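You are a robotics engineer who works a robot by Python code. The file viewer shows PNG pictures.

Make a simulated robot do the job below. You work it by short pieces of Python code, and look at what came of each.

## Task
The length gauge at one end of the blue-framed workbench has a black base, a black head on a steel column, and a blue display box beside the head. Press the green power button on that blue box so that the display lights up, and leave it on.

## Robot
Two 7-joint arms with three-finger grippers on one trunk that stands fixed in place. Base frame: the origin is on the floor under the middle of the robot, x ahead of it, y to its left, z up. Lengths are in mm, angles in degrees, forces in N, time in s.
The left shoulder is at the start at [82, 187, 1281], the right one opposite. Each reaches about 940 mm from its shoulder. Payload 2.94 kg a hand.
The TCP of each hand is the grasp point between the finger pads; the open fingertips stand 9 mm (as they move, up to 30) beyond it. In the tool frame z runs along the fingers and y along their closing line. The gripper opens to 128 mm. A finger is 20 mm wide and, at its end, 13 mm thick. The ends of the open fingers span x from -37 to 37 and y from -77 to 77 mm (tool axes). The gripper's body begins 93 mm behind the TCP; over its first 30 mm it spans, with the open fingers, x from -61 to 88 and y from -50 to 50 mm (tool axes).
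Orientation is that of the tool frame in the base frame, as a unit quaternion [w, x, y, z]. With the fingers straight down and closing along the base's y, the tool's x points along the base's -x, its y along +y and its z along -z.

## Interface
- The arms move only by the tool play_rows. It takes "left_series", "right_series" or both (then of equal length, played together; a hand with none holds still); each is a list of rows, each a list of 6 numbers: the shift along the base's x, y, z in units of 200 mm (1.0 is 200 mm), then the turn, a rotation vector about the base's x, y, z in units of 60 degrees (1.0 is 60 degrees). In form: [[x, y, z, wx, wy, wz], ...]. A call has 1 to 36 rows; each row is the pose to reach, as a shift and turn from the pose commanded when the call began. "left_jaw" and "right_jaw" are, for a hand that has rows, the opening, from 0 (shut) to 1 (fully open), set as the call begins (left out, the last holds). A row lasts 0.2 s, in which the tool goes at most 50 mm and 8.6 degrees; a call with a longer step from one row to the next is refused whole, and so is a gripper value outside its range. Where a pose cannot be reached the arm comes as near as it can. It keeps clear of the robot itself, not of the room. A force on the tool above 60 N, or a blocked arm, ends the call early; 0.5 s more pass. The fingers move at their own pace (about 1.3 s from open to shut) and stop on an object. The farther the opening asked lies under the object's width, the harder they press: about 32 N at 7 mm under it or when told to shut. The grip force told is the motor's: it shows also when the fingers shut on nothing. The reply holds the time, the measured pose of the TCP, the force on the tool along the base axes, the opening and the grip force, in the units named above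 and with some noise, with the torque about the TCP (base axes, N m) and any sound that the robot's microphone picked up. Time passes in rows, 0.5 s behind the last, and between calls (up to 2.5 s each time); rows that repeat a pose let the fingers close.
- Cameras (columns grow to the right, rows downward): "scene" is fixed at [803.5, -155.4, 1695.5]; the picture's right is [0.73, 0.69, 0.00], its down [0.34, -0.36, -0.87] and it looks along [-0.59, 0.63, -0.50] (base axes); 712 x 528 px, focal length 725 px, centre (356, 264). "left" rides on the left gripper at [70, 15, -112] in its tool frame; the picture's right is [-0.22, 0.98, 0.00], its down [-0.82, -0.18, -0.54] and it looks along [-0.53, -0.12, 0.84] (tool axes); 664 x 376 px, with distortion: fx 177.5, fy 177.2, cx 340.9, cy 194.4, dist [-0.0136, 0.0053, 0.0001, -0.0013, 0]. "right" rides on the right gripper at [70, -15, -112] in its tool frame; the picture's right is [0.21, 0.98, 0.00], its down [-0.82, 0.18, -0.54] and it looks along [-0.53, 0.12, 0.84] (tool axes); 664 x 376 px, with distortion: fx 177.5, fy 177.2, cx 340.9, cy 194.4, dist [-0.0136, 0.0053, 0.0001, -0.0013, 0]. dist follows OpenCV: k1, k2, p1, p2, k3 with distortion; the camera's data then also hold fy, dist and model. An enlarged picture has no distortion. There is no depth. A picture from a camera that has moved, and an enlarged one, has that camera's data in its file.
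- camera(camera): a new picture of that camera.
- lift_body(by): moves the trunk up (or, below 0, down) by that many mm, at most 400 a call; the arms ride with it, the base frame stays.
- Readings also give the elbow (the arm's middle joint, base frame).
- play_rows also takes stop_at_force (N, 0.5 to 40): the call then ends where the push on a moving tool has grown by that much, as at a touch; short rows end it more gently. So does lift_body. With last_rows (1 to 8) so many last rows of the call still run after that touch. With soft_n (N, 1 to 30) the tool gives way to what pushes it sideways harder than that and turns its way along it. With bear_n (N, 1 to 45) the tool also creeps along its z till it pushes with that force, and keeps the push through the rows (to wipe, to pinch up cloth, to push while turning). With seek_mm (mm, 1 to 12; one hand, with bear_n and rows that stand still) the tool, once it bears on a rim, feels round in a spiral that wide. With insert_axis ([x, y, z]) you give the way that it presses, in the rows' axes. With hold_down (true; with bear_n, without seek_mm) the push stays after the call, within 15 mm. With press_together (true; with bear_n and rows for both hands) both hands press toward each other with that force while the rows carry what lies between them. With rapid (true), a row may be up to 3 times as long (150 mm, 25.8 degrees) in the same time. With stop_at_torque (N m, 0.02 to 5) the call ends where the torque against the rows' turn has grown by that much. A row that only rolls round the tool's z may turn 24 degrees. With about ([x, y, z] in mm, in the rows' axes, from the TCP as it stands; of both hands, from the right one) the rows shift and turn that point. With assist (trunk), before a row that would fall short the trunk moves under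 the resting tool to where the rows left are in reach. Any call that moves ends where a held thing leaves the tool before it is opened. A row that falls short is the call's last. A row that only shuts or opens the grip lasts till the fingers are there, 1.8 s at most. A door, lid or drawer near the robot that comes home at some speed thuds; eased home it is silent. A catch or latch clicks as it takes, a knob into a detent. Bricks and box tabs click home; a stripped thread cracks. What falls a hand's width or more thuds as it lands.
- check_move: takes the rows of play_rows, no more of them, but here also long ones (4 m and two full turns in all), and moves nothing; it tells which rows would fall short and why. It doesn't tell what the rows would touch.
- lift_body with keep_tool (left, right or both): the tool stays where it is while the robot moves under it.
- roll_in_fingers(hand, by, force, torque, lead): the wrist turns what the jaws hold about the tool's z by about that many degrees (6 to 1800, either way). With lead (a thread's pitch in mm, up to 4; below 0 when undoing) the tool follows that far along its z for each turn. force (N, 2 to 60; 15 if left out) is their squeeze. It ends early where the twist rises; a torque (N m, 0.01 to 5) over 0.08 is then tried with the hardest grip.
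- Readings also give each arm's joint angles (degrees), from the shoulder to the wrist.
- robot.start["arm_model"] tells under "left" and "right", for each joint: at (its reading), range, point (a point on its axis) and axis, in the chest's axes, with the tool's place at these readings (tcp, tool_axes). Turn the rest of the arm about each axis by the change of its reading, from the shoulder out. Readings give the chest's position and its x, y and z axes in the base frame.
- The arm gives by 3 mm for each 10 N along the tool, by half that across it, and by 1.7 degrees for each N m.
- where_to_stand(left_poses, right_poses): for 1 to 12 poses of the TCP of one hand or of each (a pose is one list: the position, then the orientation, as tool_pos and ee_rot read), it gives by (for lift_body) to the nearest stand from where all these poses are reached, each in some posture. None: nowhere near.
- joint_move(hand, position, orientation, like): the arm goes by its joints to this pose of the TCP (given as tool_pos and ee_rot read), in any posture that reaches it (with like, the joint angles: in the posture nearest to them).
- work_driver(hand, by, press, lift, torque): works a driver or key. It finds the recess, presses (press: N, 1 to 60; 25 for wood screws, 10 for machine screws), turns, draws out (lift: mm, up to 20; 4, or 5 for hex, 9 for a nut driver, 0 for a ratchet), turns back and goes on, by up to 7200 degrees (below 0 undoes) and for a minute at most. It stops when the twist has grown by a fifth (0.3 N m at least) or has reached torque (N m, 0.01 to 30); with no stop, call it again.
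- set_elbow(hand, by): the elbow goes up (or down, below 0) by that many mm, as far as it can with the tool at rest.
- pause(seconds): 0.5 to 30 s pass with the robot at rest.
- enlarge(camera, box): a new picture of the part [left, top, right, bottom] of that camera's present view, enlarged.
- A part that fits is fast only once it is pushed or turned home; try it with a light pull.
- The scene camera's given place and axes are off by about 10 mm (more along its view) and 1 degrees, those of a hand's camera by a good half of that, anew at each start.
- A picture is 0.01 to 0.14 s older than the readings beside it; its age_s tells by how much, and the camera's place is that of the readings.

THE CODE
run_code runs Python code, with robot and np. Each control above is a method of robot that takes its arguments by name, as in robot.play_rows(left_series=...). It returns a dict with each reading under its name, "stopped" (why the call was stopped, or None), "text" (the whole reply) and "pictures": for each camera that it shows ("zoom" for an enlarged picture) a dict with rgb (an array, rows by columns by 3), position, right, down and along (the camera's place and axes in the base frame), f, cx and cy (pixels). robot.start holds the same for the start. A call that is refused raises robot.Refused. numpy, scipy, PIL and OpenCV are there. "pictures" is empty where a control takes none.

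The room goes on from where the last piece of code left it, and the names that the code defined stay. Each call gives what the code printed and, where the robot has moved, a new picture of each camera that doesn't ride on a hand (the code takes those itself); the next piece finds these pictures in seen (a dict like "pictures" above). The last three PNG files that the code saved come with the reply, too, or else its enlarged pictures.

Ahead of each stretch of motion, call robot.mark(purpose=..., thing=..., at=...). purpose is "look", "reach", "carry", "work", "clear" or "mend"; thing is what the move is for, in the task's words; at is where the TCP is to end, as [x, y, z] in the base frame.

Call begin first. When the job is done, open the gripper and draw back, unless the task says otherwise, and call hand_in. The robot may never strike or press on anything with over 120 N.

Request:
begin()

```text
The code runs in /workdir/runs/start0.
time_s: 0.0
left_tool_pos: [336.8, 452.2, 1449.7]
left_ee_rot: [-0.001, -0.001, 1.0, 0.001]
left_contact_force: [0.9, -0.2, 0.5]
left_ft_torque: [-0.04, -0.03, 0.0]
left_grip_width: 127.7
left_gripper_force: 0.0
left_joint angles: [153.3, 23.3, 74.2, 87.7, 46.7, 115.2, 82.8]
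left_elbow: [350.5, 155.6, 1524.6]
right_tool_pos: [411.7, 34.9, 1355.1]
right_ee_rot: [0.0, 0.0, 1.0, 0.001]
right_contact_force: [-0.7, -1.0, 0.5]
right_ft_torque: [-0.02, 0.01, 0.02]
right_grip_width: 128.2
right_gripper_force: 0.1
right_joint angles: [133.1, 46.3, -53.2, 97.9, -58.7, 114.5, -86.6]
right_elbow: [402.7, -266.7, 1441.1]
trunk travel left (down, up): [-462.0, 85.0]
chest position: [39.7, 0.5, 1256.2]
chest axes: [[0.9215, 0.0004, -0.3885], [-0.0004, 1.0, 0.0], [0.3885, 0.0002, 0.9215]]
at 0 s; pictures: scene
```

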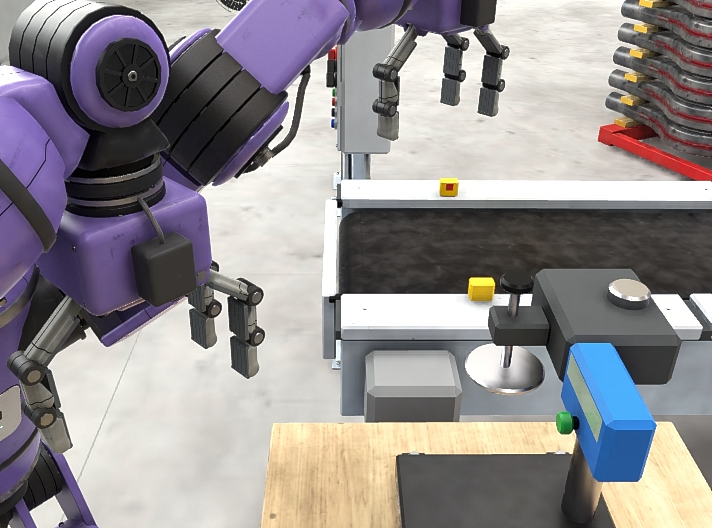

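```python
from PIL import Image
print(robot.start.keys())
print(robot.start['arm_model'])
P={}
for c in ['left','right']:
    r=robot.camera(camera=c); p=r['pictures'][c]; P[c]=p
    Image.fromarray(p['rgb']).resize((1328,752),Image.LANCZOS).save(f'{c}0.png')
    print({k:v for k,v in p.items() if k!='rgb'})
r=robot.enlarge(camera='scene',box=[460,250,712,528]); p=r['pictures']['zoom']; P['z']=p
Image.fromarray(p['rgb']).save('z0.png')
print({k:v for k,v in p.items() if k!='rgb'})
print({k:v for k,v in robot.start['pictures']['scene'].items() if k!='rgb'})
```

```text
dict_keys(['stopped', 'text', 'time_s', 'left_tool_pos', 'left_ee_rot', 'left_contact_force', 'left_ft_torque', 'left_grip_width', 'left_gripper_force', 'left_joint angles', 'left_elbow', 'right_tool_pos', 'right_ee_rot', 'right_contact_force', 'right_ft_torque', 'right_grip_width', 'right_gripper_force', 'right_joint angles', 'right_elbow', 'trunk travel left (down, up)', 'chest position', 'chest axes', 'pictures', 'arm_model'])
{'left': {'at': [153.32, 23.28, 74.21, 87.7, 46.66, 115.16, 82.75], 'range': [[-66.0, 170.0], [-23.0, 147.0], [-147.0, 147.0], [2.0, 144.0], [-164.0, 164.0], [-115.0, 115.0], [-172.0, 172.0]], 'point': [[20.0, 125.6, 0.0], [29.7, 186.5, 39.0], [78.5, 168.9, 135.1], [183.2, 156.1, 369.2], [168.4, 246.5, 433.6], [106.5, 451.6, 513.0], [127.9, 451.6, 462.3]], 'axis': [[0.0, -0.9553, -0.2955], [-0.8935, -0.1327, 0.4289], [-0.4464, 0.1613, -0.8802], [-0.8469, -0.3937, 0.3574], [0.2708, -0.8978, -0.3474], [-0.9141, -0.1266, -0.3852], [-0.3883, -0.0001, 0.9215]], 'slides': [False, False, False, False, False, False, False], 'tcp': [198.9, 451.6, 293.7], 'tool_axes': [[-0.9215, -0.0005, -0.3883], [-0.0005, 1.0, -0.0001], [0.3883, 0.0001, -0.9215]]}, 'right': {'at': [133.11, 46.29, -53.23,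 97.95, -58.75, 114.51, -86.57], 'range': [[-66.0, 170.0], [-23.0, 147.0], [-147.0, 147.0], [2.0, 144.0], [-164.0, 164.0], [-115.0, 115.0], [-172.0, 172.0]], 'point': [[20.0, -125.6, 0.0], [35.8, -187.9, 34.7], [105.4, -219.3, 112.7], [264.0, -265.3, 309.2], [260.5, -172.9, 372.2], [212.1, 34.6, 454.9], [233.5, 34.6, 404.2]], 'axis': [[0.0, -0.9553, 0.2955], [0.6834, -0.2157, -0.6974], [0.6379, -0.2882, 0.7142], [-0.76, -0.3857, 0.5232], [-0.2117, 0.9079, 0.3618], [-0.9196, -0.0597, -0.3883], [0.3889, 0.0009, -0.9213]], 'slides': [False, False, False, False, False, False, False], 'tcp': [304.7, 34.8, 235.6], 'tool_axes': [[-0.9213, 0.0, -0.3889], [-0.0003, 1.0, 0.0009], [0.3889, 0.0009, -0.9213]]}}
{'position': array([ 265.9,  468.1, 1561.3]), 'right': array([ 2.133e-01,  9.770e-01, -5.000e-04]), 'down': array([ 0.8209, -0.1789,  0.5422]), 'along': array([ 0.5297, -0.1162, -0.8402]), 'f': 177.5, 'cx': 340.9, 'cy': 194.4, 'fy': 177.2, 'dist': array([-0.0136,  0.0053,  0.0001, -0.0013,  0.    ]), 'model': 'radial', 'age_s': 0.025}
{'position': array([ 341.5,   18. , 1466.2]), 'right': array([-0.2144,  0.9767,  0.0013]), 'down': array([0.8212, 0.1796, 0.5416]), 'along': array([ 0.5288,  0.1171, -0.8407]), 'f': 177.5, 'cx': 340.9, 'cy': 194.4, 'fy': 177.2, 'dist': array([-0.0136,  0.0053,  0.0001, -0.0013,  0.    ]), 'model': 'radial', 'age_s': 0.051}
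{'position': array([ 803.5, -155.4, 1695.5]), 'right': array([0.7277, 0.6859, 0.    ]), 'down': array([ 0.3424, -0.3632, -0.8665]), 'along': array([-0.5944,  0.6305, -0.4991]), 'f': 1377.6, 'cx': 35.9, 'cy': 26.6, 'age_s': 0.046}
{'position': array([ 803.5, -155.4, 1695.5]), 'right': array([0.7277, 0.6859, 0.    ]), 'down': array([ 0.3424, -0.3632, -0.8665]), 'along': array([-0.5944,  0.6305, -0.4991]), 'f': 725.3, 'cx': 356.0, 'cy': 264.0, 'age_s': 0.046}
at 0 s; pictures: left0.png, right0.png, z0.png
```

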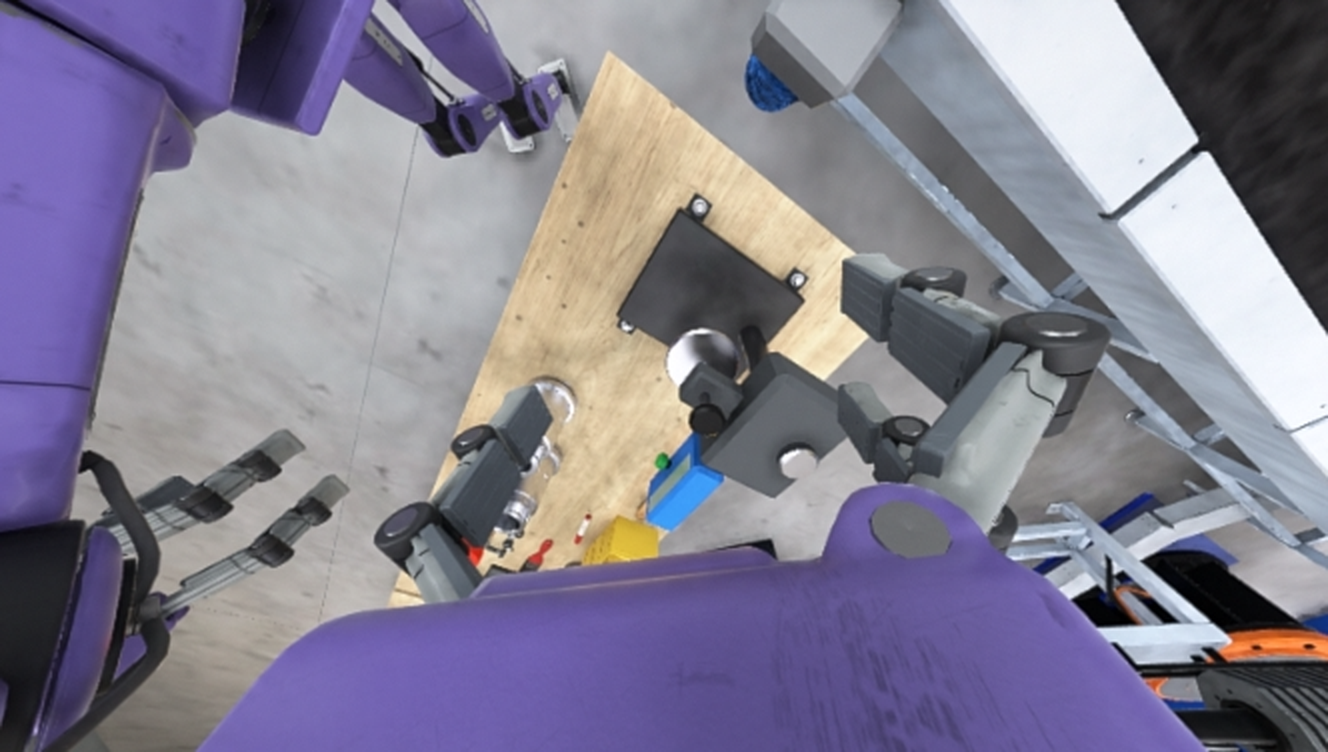

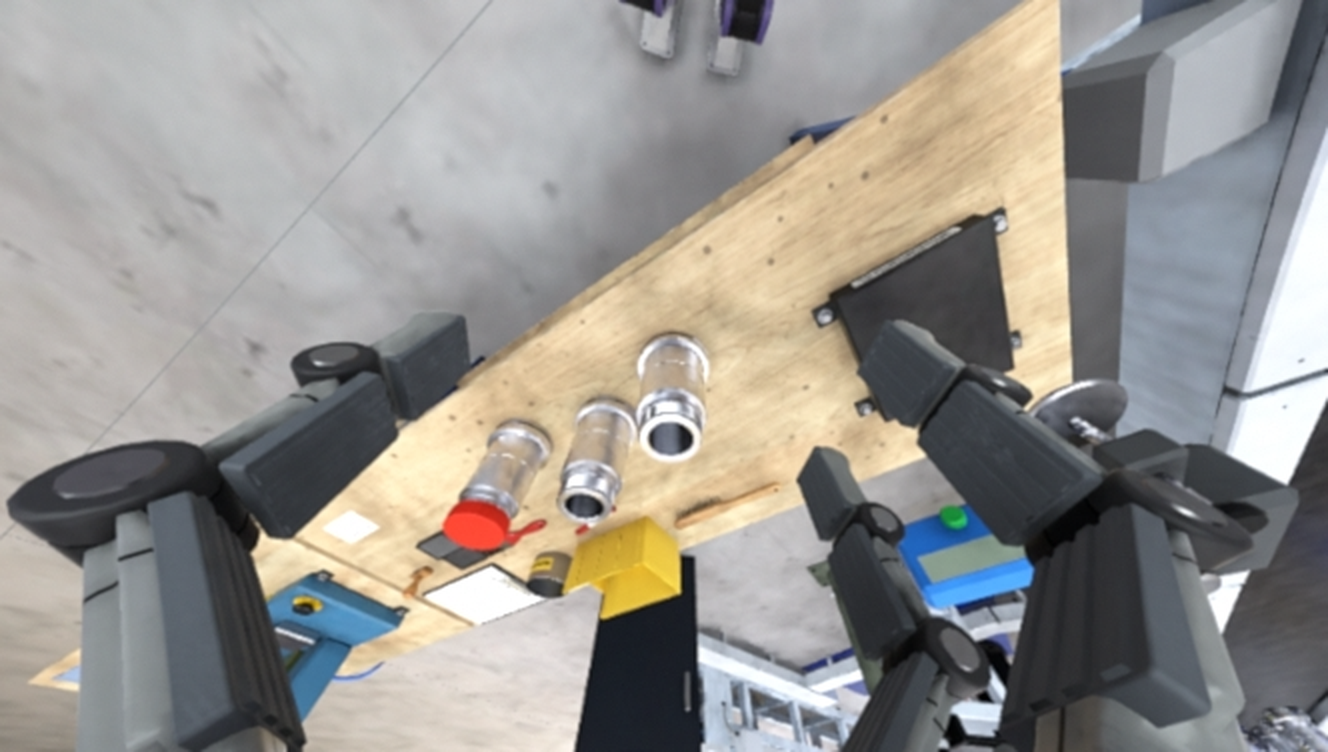

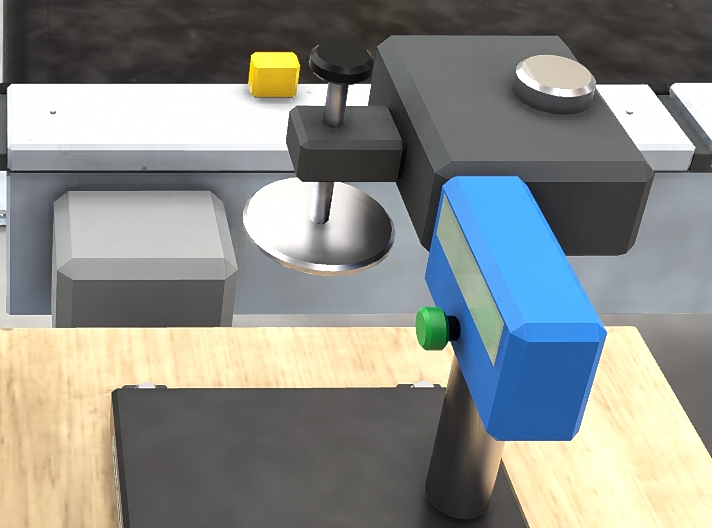

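```python
Z={}
for c,box in [('scene',[520,330,680,490]),('left',[300,200,380,280]),('right',[435,235,535,315])]:
    r=robot.enlarge(camera=c,box=box); p=r['pictures']['zoom']; Z[c]=p
    Image.fromarray(p['rgb']).save(f'z_{c}.png')
    print(p['rgb'].shape,{k:v for k,v in p.items() if k!='rgb'})
```

```text
(528, 712, 3) {'position': array([ 803.5, -155.4, 1695.5]), 'right': array([0.7277, 0.6859, 0.    ]), 'down': array([ 0.3424, -0.3632, -0.8665]), 'along': array([-0.5944,  0.6305, -0.4991]), 'f': 2393.6, 'cx': -449.2, 'cy': -217.8, 'age_s': 0.046}
(377, 664, 3) {'position': array([ 265.9,  468.1, 1561.3]), 'right': array([ 2.133e-01,  9.770e-01, -5.000e-04]), 'down': array([ 0.8209, -0.1789,  0.5422]), 'along': array([ 0.5297, -0.1162, -0.8402]), 'f': 831.0, 'cx': 335.7, 'cy': -26.4, 'age_s': 0.025}
(377, 664, 3) {'position': array([ 341.5,   18. , 1466.2]), 'right': array([-0.2144,  0.9767,  0.0013]), 'down': array([0.8212, 0.1796, 0.5416]), 'along': array([ 0.5288,  0.1171, -0.8407]), 'f': 824.1, 'cx': -344.3, 'cy': -190.0, 'age_s': 0.051}
at 0 s; pictures: z_scene.png, z_left.png, z_right.png
```

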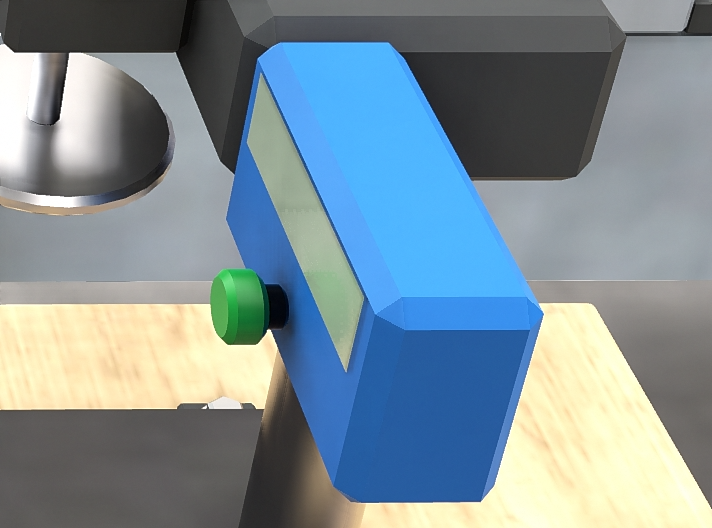

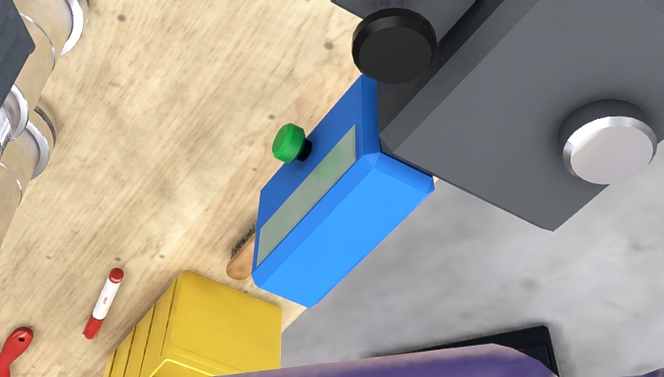

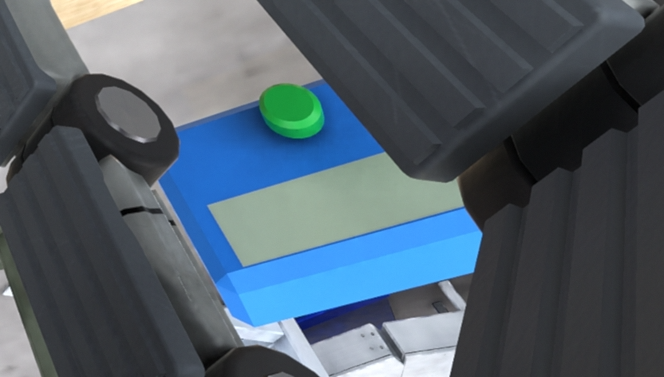

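```python
np.set_printoptions(precision=3,suppress=True)
def ray(p,u,v):
    d=p['along']+p['right']*(u-p['cx'])/p['f']+p['down']*(v-p['cy'])/p.get('fy',p['f'])
    return np.array(p['position'],float),d/np.linalg.norm(d)
def tri(rs):
    A=np.zeros((3,3));b=np.zeros(3)
    for o,d in rs:
        M=np.eye(3)-np.outer(d,d);A+=M;b+=M@o
    x=np.linalg.solve(A,b)
    return x,[round(float(np.linalg.norm(np.cross(x-o,d))),1) for o,d in rs]
def proj(p,x):
    d=np.array(x)-p['position'];z=d@p['along']
    return np.array([p['cx']+p['f']*(d@p['right'])/z,p['cy']+p.get('fy',p['f'])*(d@p['down'])/z])
pts={'btn_face':dict(scene=(218,306),left=(282,139),right=(287,102)),
'btn_mid':dict(scene=(240,306),left=(289,143),right=(292,111)),
'disp_near_top':dict(scene=(364,297),left=(257,267),right=(243,266)),
'disp_near_bot':dict(scene=(346,372),left=(260,231),right=(208,205)),
'disp_far_top':dict(scene=(261,73),left=(355,125)),
'disp_far_bot':dict(scene=(247,142),left=(355,125)),
}
pts['disp_far_top']['left']=(355,161)
X={}
for k,v in pts.items():
    X[k],e=tri([ray(Z[c],*uv) for c,uv in v.items()]);print(k,X[k],e)
    if len(v)==3:
        for a,b in [('scene','left'),('scene','right'),('left','right')]:
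            print('   ',a,b,*tri([ray(Z[c],*v[c]) for c in (a,b)]))
```

```text
btn_face [ 584.916  364.964 1219.106] [5.1, 2.7, 5.0]
    scene left [ 584.019  365.072 1215.339] [2.8, 2.8]
    scene right [ 584.538  358.972 1223.603] [4.0, 4.0]
    left right [ 585.895  367.413 1220.621] [2.9, 2.9]
btn_mid [ 588.984  368.794 1219.782] [5.0, 2.5, 5.6]
    scene left [ 588.427  368.607 1215.477] [2.1, 2.1]
    scene right [ 589.005  363.737 1223.91 ] [4.5, 4.5]
    left right [ 588.802  370.858 1222.231] [3.3, 3.3]
disp_near_top [ 633.141  341.322 1267.976] [4.8, 4.5, 7.2]
    scene left [ 631.567  342.301 1262.885] [1.7, 1.7]
    scene right [ 632.998  334.713 1273.642] [4.5, 4.5]
    left right [ 633.995  343.54  1269.53 ] [5.4, 5.4]
disp_near_bot [ 633.058  341.023 1241.662] [4.9, 3.4, 6.0]
    scene left [ 631.964  341.469 1237.269] [2.2, 2.2]
    scene right [ 632.633  335.223 1246.54 ] [4.3, 4.3]
    left right [ 633.885  343.277 1243.226] [4.1, 4.1]
disp_far_top [ 563.044  411.655 1263.174] [1.6, 1.6]
disp_far_bot [ 562.969  411.826 1237.1  ] [2.0, 2.0]
at 0 s; pictures: none, as the robot has not moved
```

```python
import cv2
from scipy.spatial.transform import Rotation as R
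def rayd(p,u,v):
    if 'dist' not in p: return ray(p,u,v)
    K=np.array([[p['f'],0,p['cx']],[0,p['fy'],p['cy']],[0,0,1]])
    x,y=cv2.undistortPoints(np.array([[[u,v]]],float),K,p['dist']).ravel()
    d=p['along']+p['right']*x+p['down']*y
    return np.array(p['position'],float),d/np.linalg.norm(d)
S=robot.start['pictures']['scene']
print('disc',*tri([rayd(S,504,367),rayd(P['left'],702/2,361/2),rayd(P['right'],1078/2,415/2)]))
print('disc edges',[ (lambda o,d:o+d*((1200-o[2])/d[2]))(*rayd(S,u,v)) for u,v in [(465,365),(544,372),(510,393)]])
print('bench corner',*tri([rayd(S,273,423),rayd(P['left'],610/2,52/2)]))
print('knob',*tri([rayd(S,516,279),rayd(P['left'],706/2,419/2)]))
print('pipe base',*tri([rayd(P['right'],674/2,368/2),rayd(P['left'],549/2,402/2)]))
o,d=rayd(P['right'],669/2,438/2)
for z in [1000,1050,1100,1150]: print(o+d*((z-o[2])/d[2]))
n=np.array([0.712,0.702,0]);n/=np.linalg.norm(n)
def Rq(q): return R.from_quat([q[1],q[2],q[3],q[0]])
def qR(r): q=r.as_quat(); return [q[3],q[0],q[1],q[2]]
def orient(tilt):
    t=np.radians(tilt); z=n*np.cos(t)+np.array([0,0,-1])*np.sin(t)
    y=np.array([-n[1],n[0],0]); x=np.cross(y,z)
    return R.from_matrix(np.c_[x,y,z])
B=X['btn_face']
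p0=np.array(robot.start['right_tool_pos']);R0=Rq(robot.start['right_ee_rot'])
for tilt in [0,15,30]:
    R1=orient(tilt); rv=(R1*R0.inv()).as_rotvec(degrees=True)
    p1=B-n*90
    N=14
    rows=[list((p1-p0)*s/200)+list(rv*s/60) for s in np.linspace(0,1,N+1)[1:]]
    rows+= [list((p1+n*k-p0)/200)+list(rv/60) for k in (35,70)]
    print(tilt,rv,np.linalg.norm(rv),robot.check_move(right_series=rows)['text'])
r=robot.enlarge(camera='scene',box=[0,180,330,480]); Image.fromarray(r['pictures']['zoom']['rgb']).save('g.png')
```

```text
disc [ 468.766  448.889 1180.754] [6.8, 2.7, 7.5]
disc edges [array([ 453.831,  390.66 , 1200.   ]), array([ 523.619,  439.559, 1200.   ]), array([ 516.013,  384.341, 1200.   ])]
bench corner [114.019 393.88  899.197] [7.3, 7.3]
knob [ 472.265  446.102 1294.133] [0.3, 0.3]
pipe base [655.481  73.207 899.089] [1.3, 1.3]
[ 737.667   83.064 1000.   ]
[ 695.178   76.086 1050.   ]
[ 652.689   69.107 1100.   ]
[ 610.2     62.129 1150.   ]
0 [ 34.774 -85.041  34.774] 98.23617133887824 right hand would fall short: row 4, 5, 6, 7, 8, 9, 10, 11, 12, 13, 14, 15, 16 (row 4: the arm would meet the other arm; short by 24.0 mm and 7.0 degrees; another posture of the arm reaches the last pose; with assist the robot looks for a place from which the rows are in reach)
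15 [ 29.001 -70.984  37.844] 85.5101337358611 right hand would fall short: row 4, 5, 6, 7, 8, 9, 10, 11, 12, 13, 14, 15, 16 (row 4: the arm would meet the other arm; short by 23.0 mm and 6.0 degrees; another posture of the arm reaches the last pose; with assist the robot looks for a place from which the rows are in reach)
30 [ 23.204 -56.865  40.304] 73.46063040693645 right hand would fall short: row 4, 5, 6, 7, 8, 9, 10, 11, 12, 13, 14, 15, 16 (row 4: the arm would meet the other arm; short by 20.0 mm and 5.0 degrees; another posture of the arm reaches the last pose; with assist the robot looks for a place from which the rows are in reach)
at 0 s; pictures: scene, g.png
```

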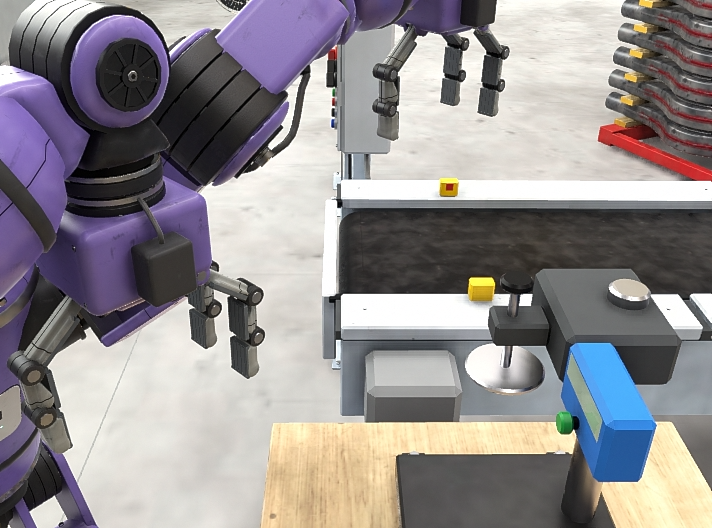

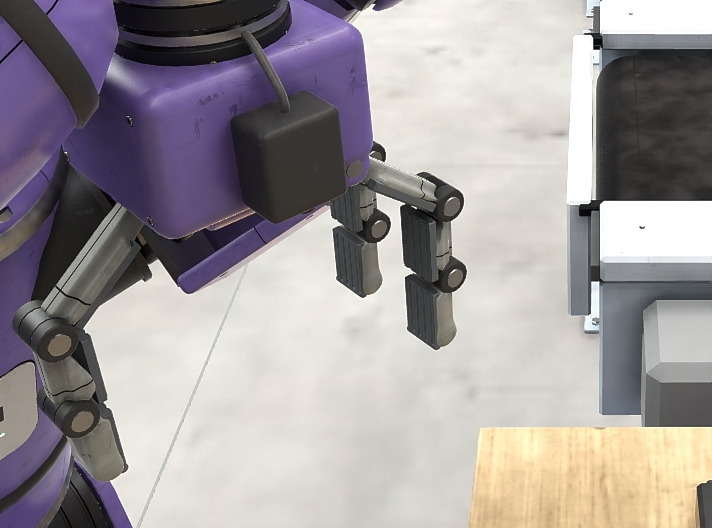

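```python
def path(tilt,stand,N,ctrl,rp=1.0):
    R1=orient(tilt); rv=(R1*R0.inv()).as_rotvec(degrees=True)
    p1=B-n*stand
    w0=p0-R0.apply([0,0,238]); w1=p1-R1.apply([0,0,238])
    rows=[];ps=[]
    for s in np.linspace(0,1,N+1)[1:]:
        s=0.5*s+0.5*(3*s*s-2*s**3)
        w=(1-s)**2*w0+2*s*(1-s)*np.array(ctrl)+s*s*w1
        r_=rv*s**rp
        p=w+(R.from_rotvec(r_,degrees=True)*R0).apply([0,0,238])
        ps.append(p);rows.append(list((p-p0)/200)+list(r_/60))
    return rows,np.array(ps),rv
for tilt in [0,15]:
  for ctrl in [(385,60,1400),(400,20,1330),(420,-20,1300)]:
    rows,ps,rv=path(tilt,90,16,ctrl)
    rows2=rows+[list((ps[-1]+n*k-p0)/200)+list(rv/60) for k in (35,70)]
    print(tilt,ctrl,robot.check_move(right_series=rows2)['text'])
```

```text
0 (385, 60, 1400) right hand would fall short: row 14, 15, 16, 17, 18 (row 14: joint 5 at its end (1 is at the shoulder); short by 16.0 mm and 6.0 degrees; another posture of the arm reaches the last pose; with assist the robot looks for a place from which the rows are in reach)
0 (400, 20, 1330) right hand would fall short: row 13, 14, 15, 16, 17, 18 (row 13: joint 5 at its end (1 is at the shoulder); short by 10.0 mm and 3.0 degrees; another posture of the arm reaches the last pose; with assist the robot looks for a place from which the rows are in reach)
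0 (420, -20, 1300) right hand would fall short: row 13, 14, 15, 16, 17, 18 (row 13: joint 5 at its end (1 is at the shoulder); short by 18.0 mm and 4.0 degrees; another posture of the arm reaches the last pose; with assist the robot looks for a place from which the rows are in reach)
15 (385, 60, 1400) every row is in reach
15 (400, 20, 1330) every row is in reach
15 (420, -20, 1300) every row is in reach
at 0 s; pictures: scene
```

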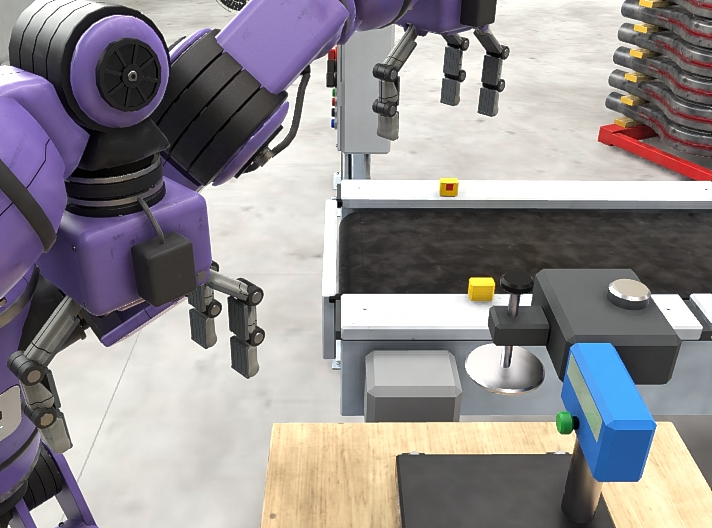

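```python
rows,ps,rv=path(15,90,15,(392,45,1375))
print(ps)
a=np.array([[0]*6]+rows);d=np.diff(a,axis=0)
print(np.linalg.norm(d[:,:3],axis=1)*200,np.linalg.norm(d[:,3:],axis=1)*60)
print(robot.check_move(right_series=rows+[list((ps[-1]+n*k-p0)/200)+list(rv/60) for k in (30,60,85)])['text'])
```

```text
[[ 421.736   40.807 1338.322]
 [ 434.371   49.253 1318.228]
 [ 448.83    60.465 1296.593]
 [ 464.247   74.572 1275.095]
 [ 479.701   91.55  1255.186]
 [ 494.268  111.183 1238.001]
 [ 507.108  133.063 1224.295]
 [ 517.536  156.603 1214.419]
 [ 525.106  181.078 1208.341]
 [ 529.653  205.677 1205.699]
 [ 531.318  229.55  1205.886]
 [ 530.531  251.862 1208.136]
 [ 527.958  271.816 1211.621]
 [ 524.425  288.679 1215.525]
 [ 520.828  301.776 1219.106]]
[20.424 25.194 28.334 29.982 30.388 29.883 28.835 27.575 26.33  25.154
 23.933 22.438 20.419 17.666 14.046] [3.395 4.383 5.219 5.903 6.435 6.815 7.044 7.12  7.044 6.815 6.435 5.903
 5.219 4.383 3.395]
every row is in reach
at 0 s; pictures: scene
```

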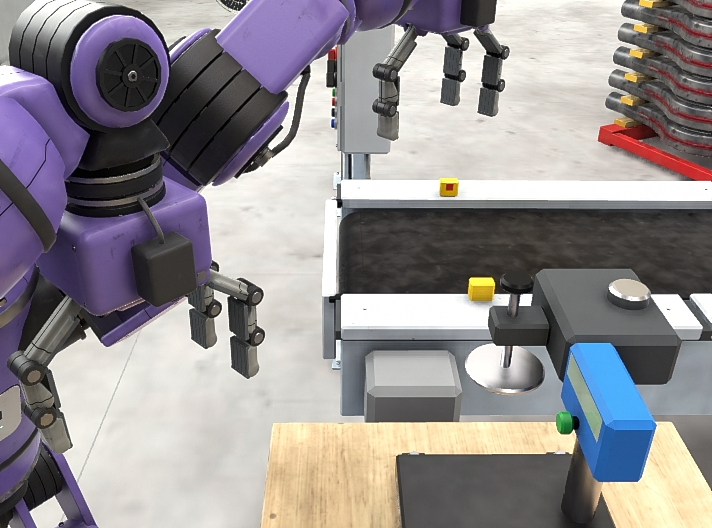

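```python
robot.mark(purpose='reach',thing='green power button',at=[float(v) for v in ps[-1]])
r=robot.play_rows(right_series=[[float(v) for v in q] for q in rows],right_jaw=0)
print(r['text']); last=r
cmd=ps[-1].copy()
q=robot.camera(camera='right'); P1=q['pictures']['right']
Image.fromarray(P1['rgb']).resize((1328,752),Image.LANCZOS).save('r1.png')
q=robot.enlarge(camera='scene',box=[400,340,640,520]); ZS=q['pictures']['zoom']; Image.fromarray(ZS['rgb']).save('zs1.png')
print(proj(P1,B))
```

```text
time_s: 3.5
left_tool_pos: [336.8, 452.1, 1449.7]
left_ee_rot: [-0.001, -0.001, 1.0, 0.001]
left_contact_force: [0.5, -0.3, -0.1]
left_ft_torque: [-0.02, -0.01, 0.04]
left_grip_width: 127.7
left_gripper_force: 0.0
left_joint angles: [153.2, 23.2, 74.3, 87.8, 46.7, 115.1, 82.7]
left_elbow: [348.1, 157.6, 1527.7]
right_tool_pos: [520.3, 302.9, 1219.8]
right_ee_rot: [0.563, -0.301, 0.735, 0.229]
right_contact_force: [-0.4, 0.5, 0.7]
right_ft_torque: [-0.03, 0.04, 0.0]
right_grip_width: 0.1
right_gripper_force: 0.2
right_joint angles: [117.3, 29.0, -77.8, 115.6, -161.0, 66.6, -91.0]
right_elbow: [451.2, -181.8, 1311.6]
right joints allow a turn about the tool's z of: [280.0, 0.0]
trunk travel left (down, up): [-462.0, 85.0]
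chest position: [37.8, -0.5, 1256.6]
chest axes: [[0.922, 0.0, -0.3873], [0.0, 1.0, 0.0001], [0.3873, -0.0001, 0.922]]
[335.78  172.196]
at 5 s; pictures: scene, r1.png, zs1.png
```

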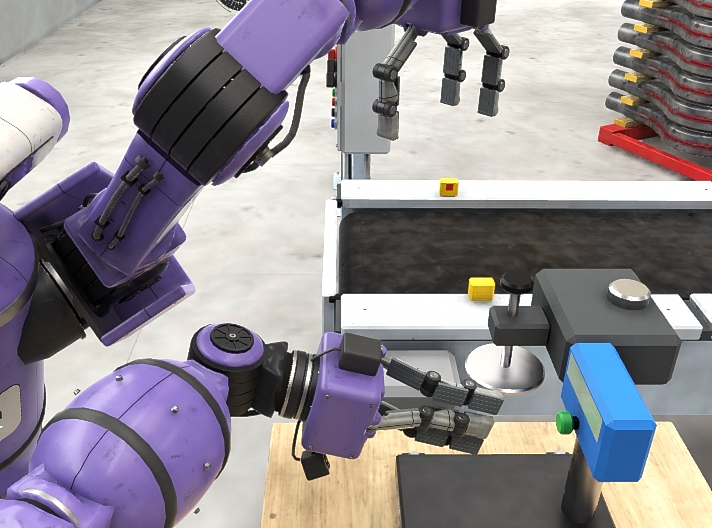

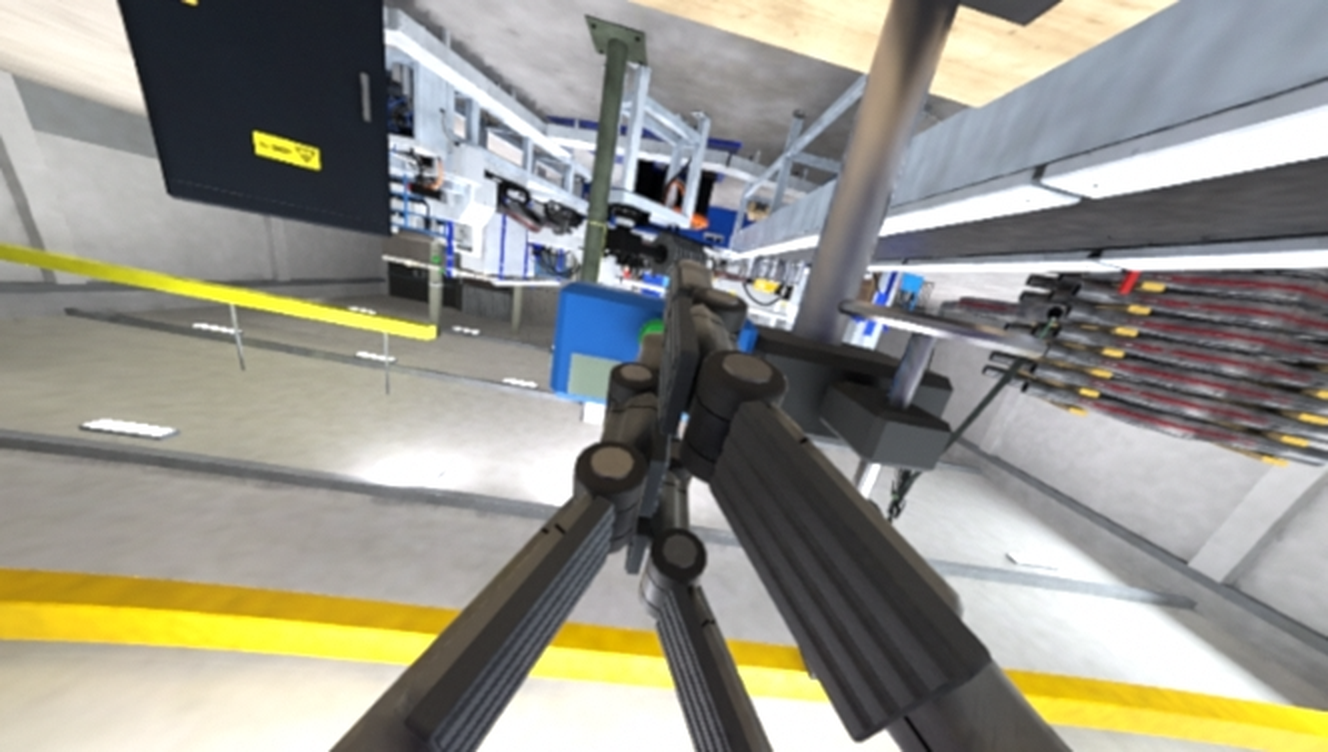

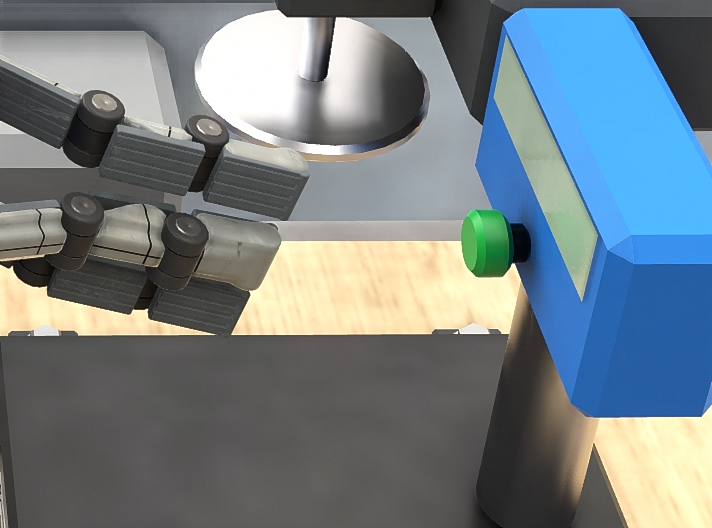

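```python
q=robot.enlarge(camera='right',box=[265,120,385,210]); ZR=q['pictures']['zoom']; Image.fromarray(ZR['rgb']).resize((1328,754),Image.LANCZOS).save('zr1.png')
q=robot.enlarge(camera='left',box=[270,185,380,275]); ZL=q['pictures']['zoom']; Image.fromarray(ZL['rgb']).resize((1328,754),Image.LANCZOS).save('zl1.png')
print(ZR['rgb'].shape,ZL['rgb'].shape)
pt=np.array(q['right_tool_pos']);Rt=Rq(q['right_ee_rot']);print(pt,Rt.as_matrix())
for nm,p in [('R',ZR),('L',ZL),('S',ZS)]:
    print(nm,{k:proj(p,v) for k,v in X.items()},'tcp',proj(p,pt))
```

```text
(377, 664, 3) (377, 664, 3)
Traceback (most recent call last):
  File "code8", line 4, in <module>
    pt=np.array(q['right_tool_pos']);Rt=Rq(q['right_ee_rot']);print(pt,Rt.as_matrix())
                ~^^^^^^^^^^^^^^^^^^
KeyError: 'right_tool_pos'
at 8 s; pictures: zr1.png, zl1.png
```

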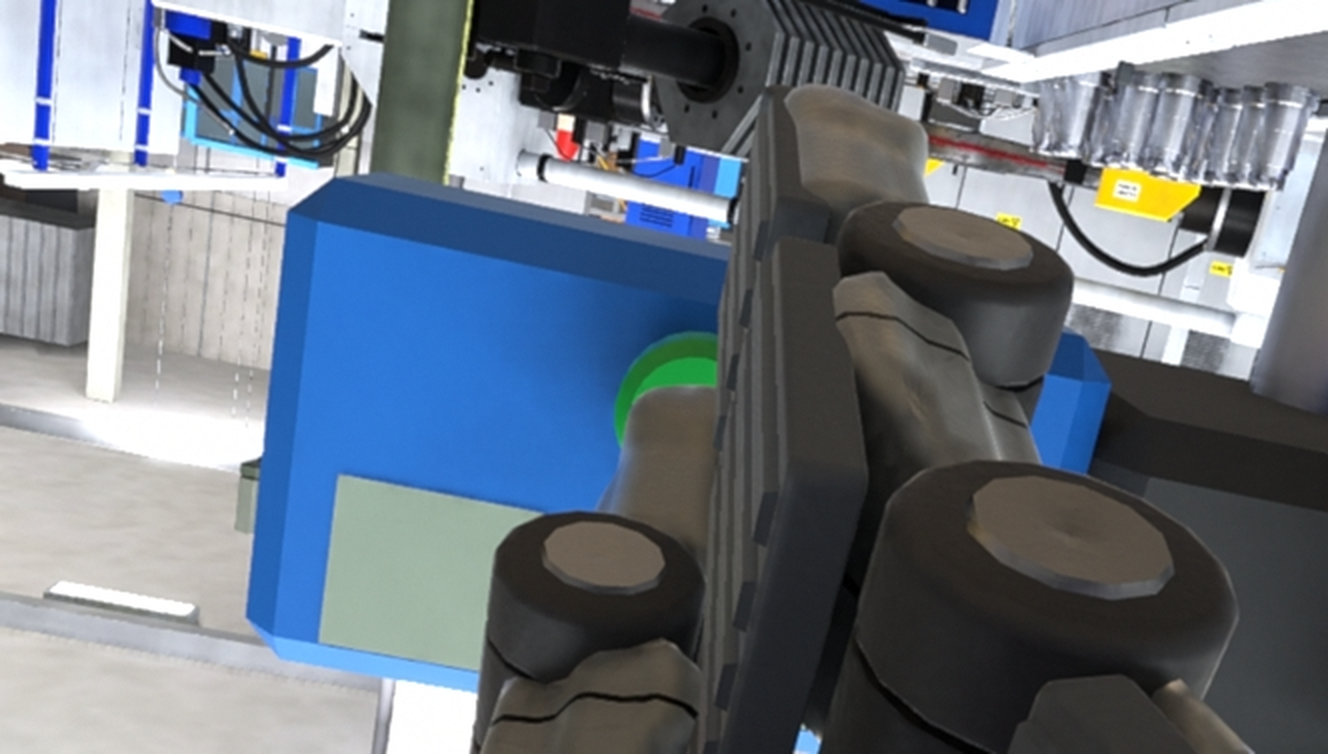

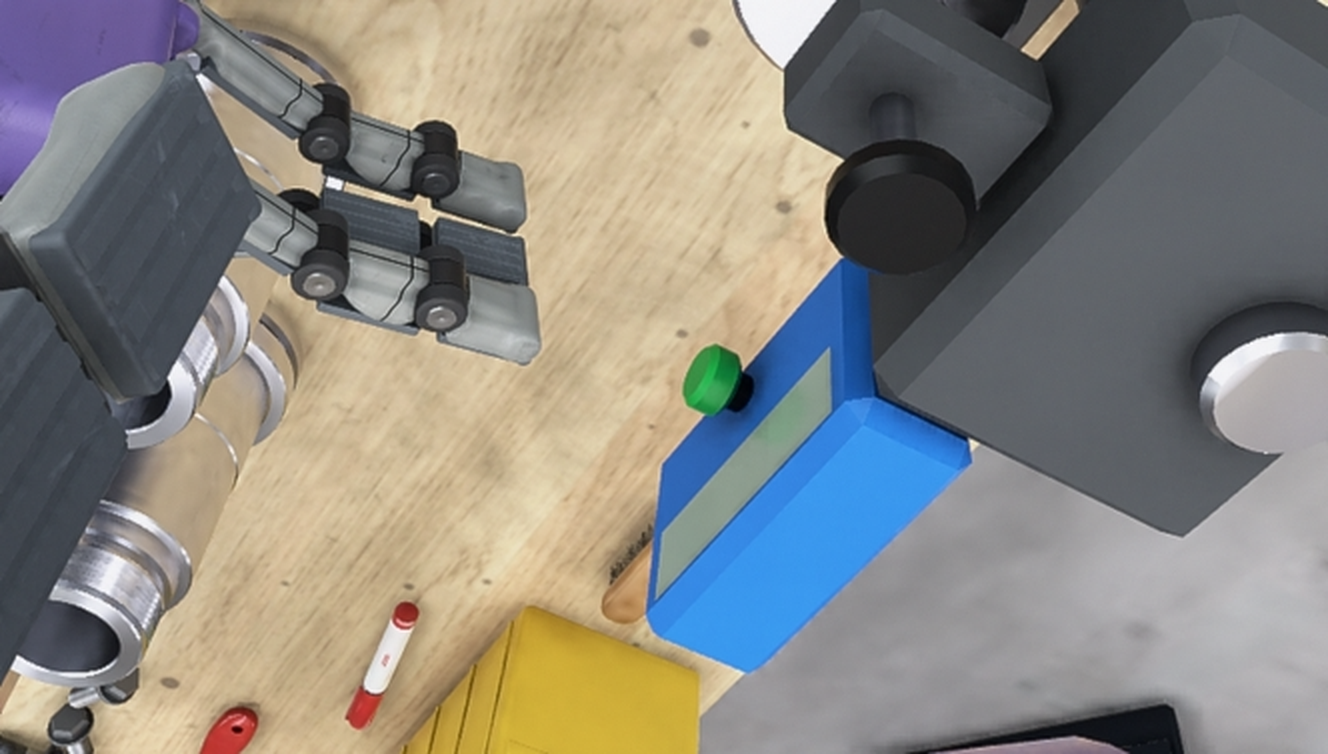

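```python
pt=np.array(last['right_tool_pos']);Rt=Rq(last['right_ee_rot']);print(pt,Rt.as_matrix())
T=lambda x:Rt.inv().apply(x-pt)
lat=np.array([-n[1],n[0],0]); F=lambda x:np.array([(x-pt)@n,(x-pt)@lat,(x-pt)[2]])
for k,s,l in [('up top',(309,176),(528,364)),('low top',(250,293),(516,232)),('thumb top',(276,224),(529,286)),('btn',(468,243),(698,379)),('disp near bot',(582,300),(663,531)),('disp near top',(597,236),(657,597))]:
    x,e=tri([ray(ZS,*s),ray(ZL,l[0]/2,l[1]/2)]);print(k,x,e,'tool',T(x),'nlz',F(x))
print('hand cam pair')
for k,a,b in [('btn',(287,102),(695,422)),('disp near bot',(208,205),(339,475)),('disp near top',(243,266),(319,641))]:
    x,e=tri([ray(Z['right'],*a),ray(ZR,b[0]/2,b[1]/2)]);print(k,x,e,'tool',T(x),'nlz',F(x))
o,d=ray(ZR,695/2,422/2)
for dep in [85,88,91,94]:
    x=o+d*((dep-(o-pt)@n)/(d@n));print(dep,F(x))
for tp in [(10,0,9),(10,-13,9),(37,0,9),(37,13,9),(10,0,20),(10,-13,20),(37,0,20),(37,13,20)]:
    print(tp,proj(ZR,pt+Rt.apply(tp))*2)
```

```text
[ 520.3  302.9 1219.8] [[-0.185 -0.7    0.69 ]
 [-0.185  0.714  0.675]
 [-0.965 -0.002 -0.261]]
up top [ 544.101  325.7   1244.2  ] [2.0, 2.0] tool [-32.165  -0.441  25.435] nlz [32.956 -0.474 24.4  ]
low top [ 533.584  316.56  1193.233] [2.4, 2.4] tool [20.664  0.513 25.33 ] nlz [ 19.05    0.401 -26.567]
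thumb top [ 535.325  324.625 1219.281] [2.3, 2.3] tool [-6.29   4.992 25.17 ] nlz [25.952  4.921 -0.519]
btn [ 584.888  363.871 1216.702] [3.1, 3.1] tool [-20.215  -1.683  86.528] nlz [88.799 -1.93  -3.098]
disp near bot [ 631.187  342.56  1236.32 ] [1.7, 1.7] tool [-43.786 -49.36   98.935] nlz [106.807 -49.611  16.52 ]
disp near top [ 631.284  342.683 1261.929] [1.7, 1.7] tool [-68.545 -49.399  92.392] nlz [106.962 -49.592  42.129]
hand cam pair
btn [ 592.583  366.264 1220.397] [4.5, 4.5] tool [-25.648  -5.37   92.485] nlz [95.959 -5.628  0.597]
disp near bot [ 640.786  339.402 1243.873] [5.9, 5.9] tool [-52.27  -58.352 101.448] nlz [111.425 -58.599  24.073]
disp near top [ 640.524  338.861 1272.252] [5.5, 5.5] tool [-79.514 -58.621  93.485] nlz [110.858 -58.801  52.452]
85 [ 85.    -10.268  -2.3  ]
88 [ 88.    -10.196  -1.766]
91 [ 91.    -10.123  -1.232]
94 [ 94.    -10.051  -0.697]
(10, 0, 9) [815.505 493.912]
(10, -13, 9) [676.731 466.956]
(37, 0, 9) [887.693 210.748]
(37, 13, 9) [1038.156  243.631]
(10, 0, 20) [814.081 441.739]
(10, -13, 20) [684.187 415.959]
(37, 0, 20) [881.039 172.823]
(37, 13, 20) [1021.121  203.855]
at 8 s; pictures: none, as the robot has not moved
```

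```python
up=np.array([0,0,1.])
offs=[n*a+(lat*-7.4+up*-23)*b for a,b in [(10,0.35),(22,0.72),(34,0.94),(44,1.0)]]
rows=[[float(v) for v in o/200]+[0,0,0] for o in offs]
chk=robot.check_move(right_series=rows+[[float(v) for v in (offs[-1]+n*k)/200]+[0,0,0] for k in (12,25)])['text'];print(chk)
if 'every row' in chk:
    robot.mark(purpose='reach',thing='green power button',at=[float(v) for v in cmd+offs[-1]])
    last=robot.play_rows(right_series=rows);print(last['text']);cmd=cmd+offs[-1]
    q=robot.enlarge(camera='right',box=[265,120,405,240]); ZR=q['pictures']['zoom']; Image.fromarray(ZR['rgb']).resize((1328,754),Image.LANCZOS).save('zr2.png')
    q=robot.enlarge(camera='left',box=[295,200,365,260]); ZL=q['pictures']['zoom']; Image.fromarray(ZL['rgb']).resize((1328,754),Image.LANCZOS).save('zl2.png')
    q=robot.enlarge(camera='scene',box=[480,350,660,485]); ZS=q['pictures']['zoom']; Image.fromarray(ZS['rgb']).save('zs2.png')
```

```text
every row is in reach
time_s: 11.0
left_tool_pos: [336.7, 452.0, 1449.8]
left_ee_rot: [-0.001, 0.0, 1.0, 0.001]
left_contact_force: [0.4, 0.5, 1.0]
left_ft_torque: [-0.02, 0.01, 0.01]
left_grip_width: 127.7
left_gripper_force: 0.0
left_joint angles: [153.2, 23.2, 74.3, 87.8, 46.7, 115.1, 82.7]
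left_elbow: [348.1, 157.6, 1527.7]
right_tool_pos: [555.9, 328.9, 1196.2]
right_ee_rot: [0.563, -0.301, 0.735, 0.23]
right_contact_force: [0.8, 0.6, 0.2]
right_ft_torque: [0.02, -0.02, -0.04]
right_grip_width: 0.1
right_gripper_force: 0.0
right_joint angles: [115.4, 25.6, -79.5, 106.5, -163.6, 60.4, -91.9]
right_elbow: [449.4, -165.9, 1293.0]
right joints allow a turn about the tool's z of: [270.0, 0.0]
trunk travel left (down, up): [-462.0, 85.0]
chest position: [37.8, -0.5, 1256.6]
chest axes: [[0.922, 0.0, -0.3872], [0.0, 1.0, 0.0001], [0.3872, -0.0001, 0.922]]
at 13 s; pictures: scene, zr2.png, zl2.png, zs2.png
```

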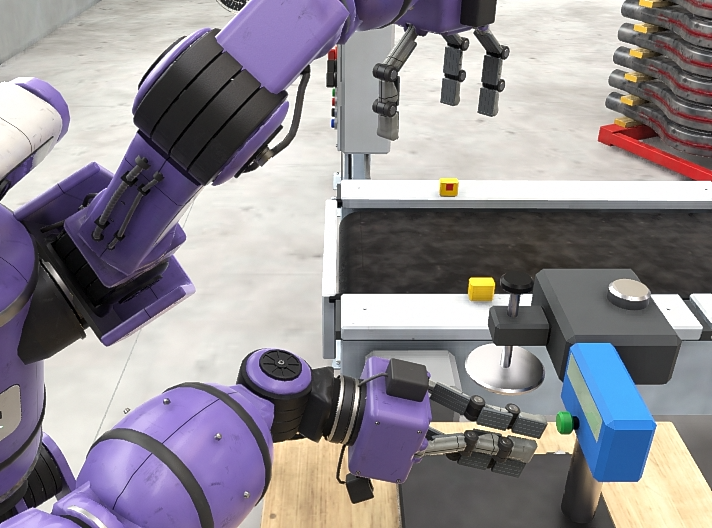

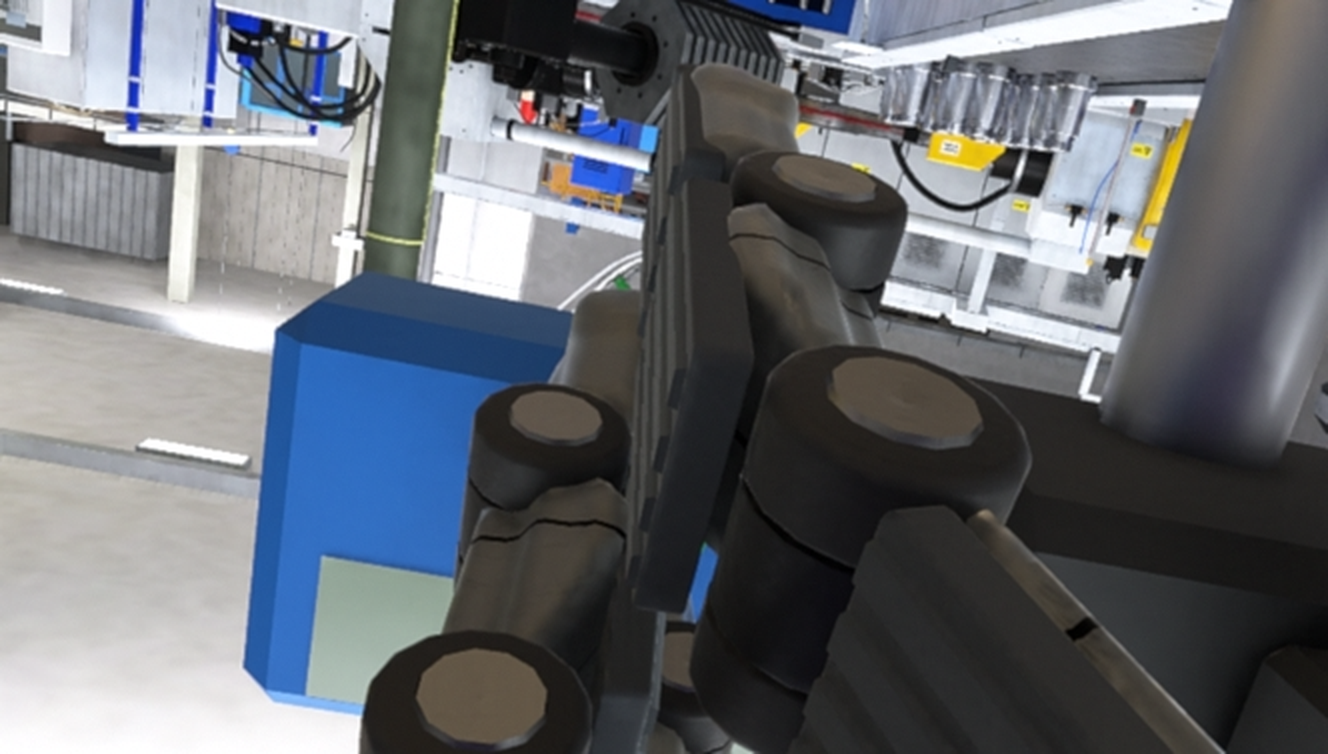

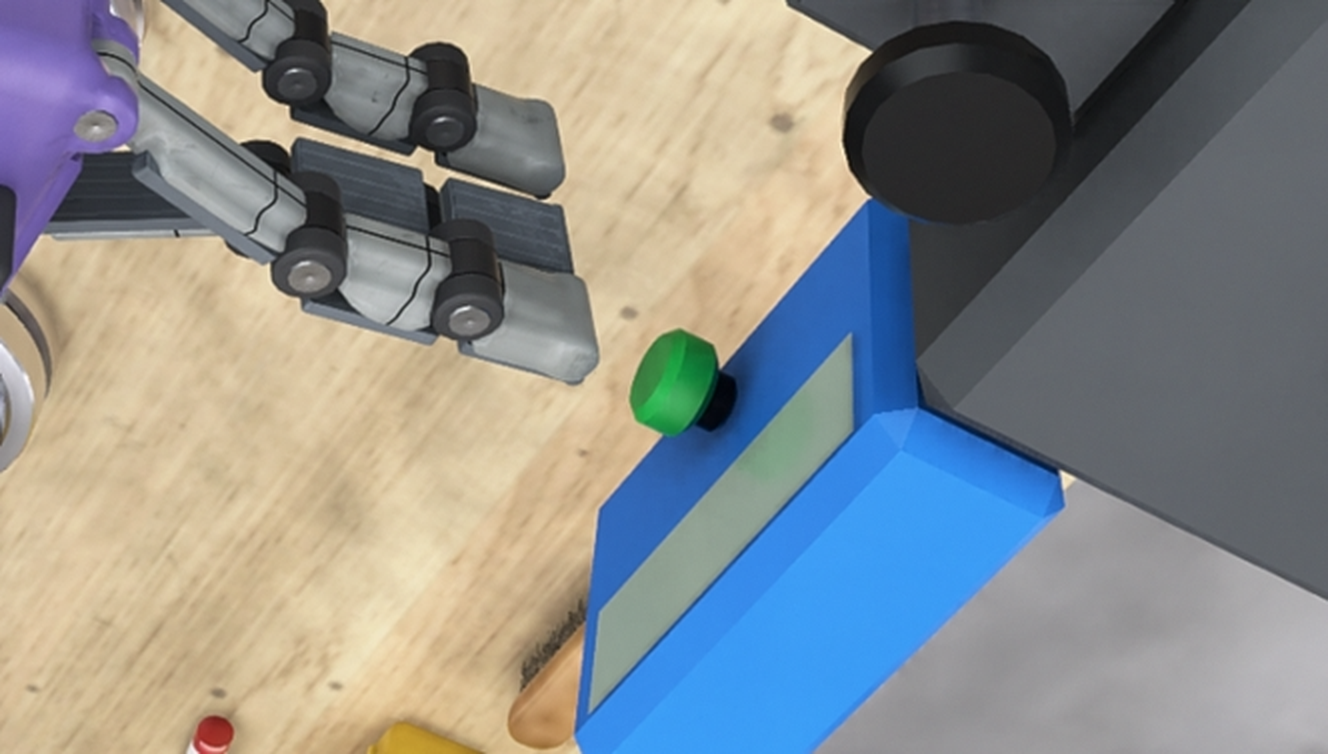

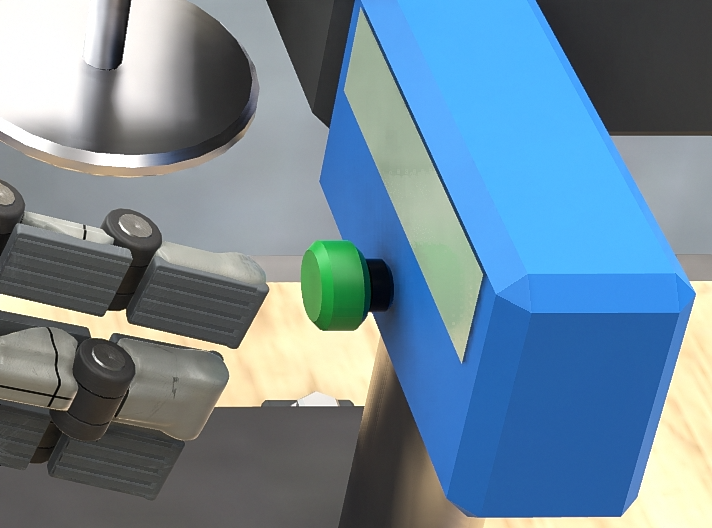

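```python
ks=[4,8,10,12,14,16,18,20,22,24,14,0]
rows=[[float(v) for v in n*k/200]+[0,0,0] for k in ks]
robot.mark(purpose='work',thing='green power button',at=[float(v) for v in cmd+n*18])
last=robot.play_rows(right_series=rows,stop_at_force=8,last_rows=2);print(last['text'])
q=robot.enlarge(camera='left',box=[295,200,365,260]); ZL3=q['pictures']['zoom']; Image.fromarray(ZL3['rgb']).save('zl3.png')
q=robot.enlarge(camera='scene',box=[480,350,660,485]); ZS3=q['pictures']['zoom']; Image.fromarray(ZS3['rgb']).save('zs3.png')
```

```text
time_s: 16.7
left_tool_pos: [337.1, 452.2, 1449.5]
left_ee_rot: [-0.001, -0.001, 1.0, 0.001]
left_contact_force: [-0.5, -0.5, -1.3]
left_ft_torque: [-0.05, 0.04, 0.01]
left_grip_width: 127.7
left_gripper_force: 0.1
left_joint angles: [153.1, 23.2, 74.3, 87.9, 46.7, 115.1, 82.7]
left_elbow: [348.1, 157.6, 1527.7]
right_tool_pos: [557.4, 326.5, 1195.8]
right_ee_rot: [0.563, -0.3, 0.735, 0.229]
right_contact_force: [0.5, -0.7, -0.2]
right_ft_torque: [0.01, 0.03, -0.03]
right_grip_width: 0.1
right_gripper_force: 0.1
right_joint angles: [115.9, 25.9, -80.1, 106.6, -163.6, 60.1, -91.1]
right_elbow: [447.9, -166.0, 1295.0]
right joints allow a turn about the tool's z of: [270.0, 0.0]
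trunk travel left (down, up): [-462.0, 85.0]
chest position: [38.0, -0.4, 1256.8]
chest axes: [[0.922, 0.0, -0.3871], [0.0, 1.0, 0.0], [0.3871, 0.0, 0.922]]
heard: click
at 18 s; pictures: scene, zl3.png, zs3.png
```

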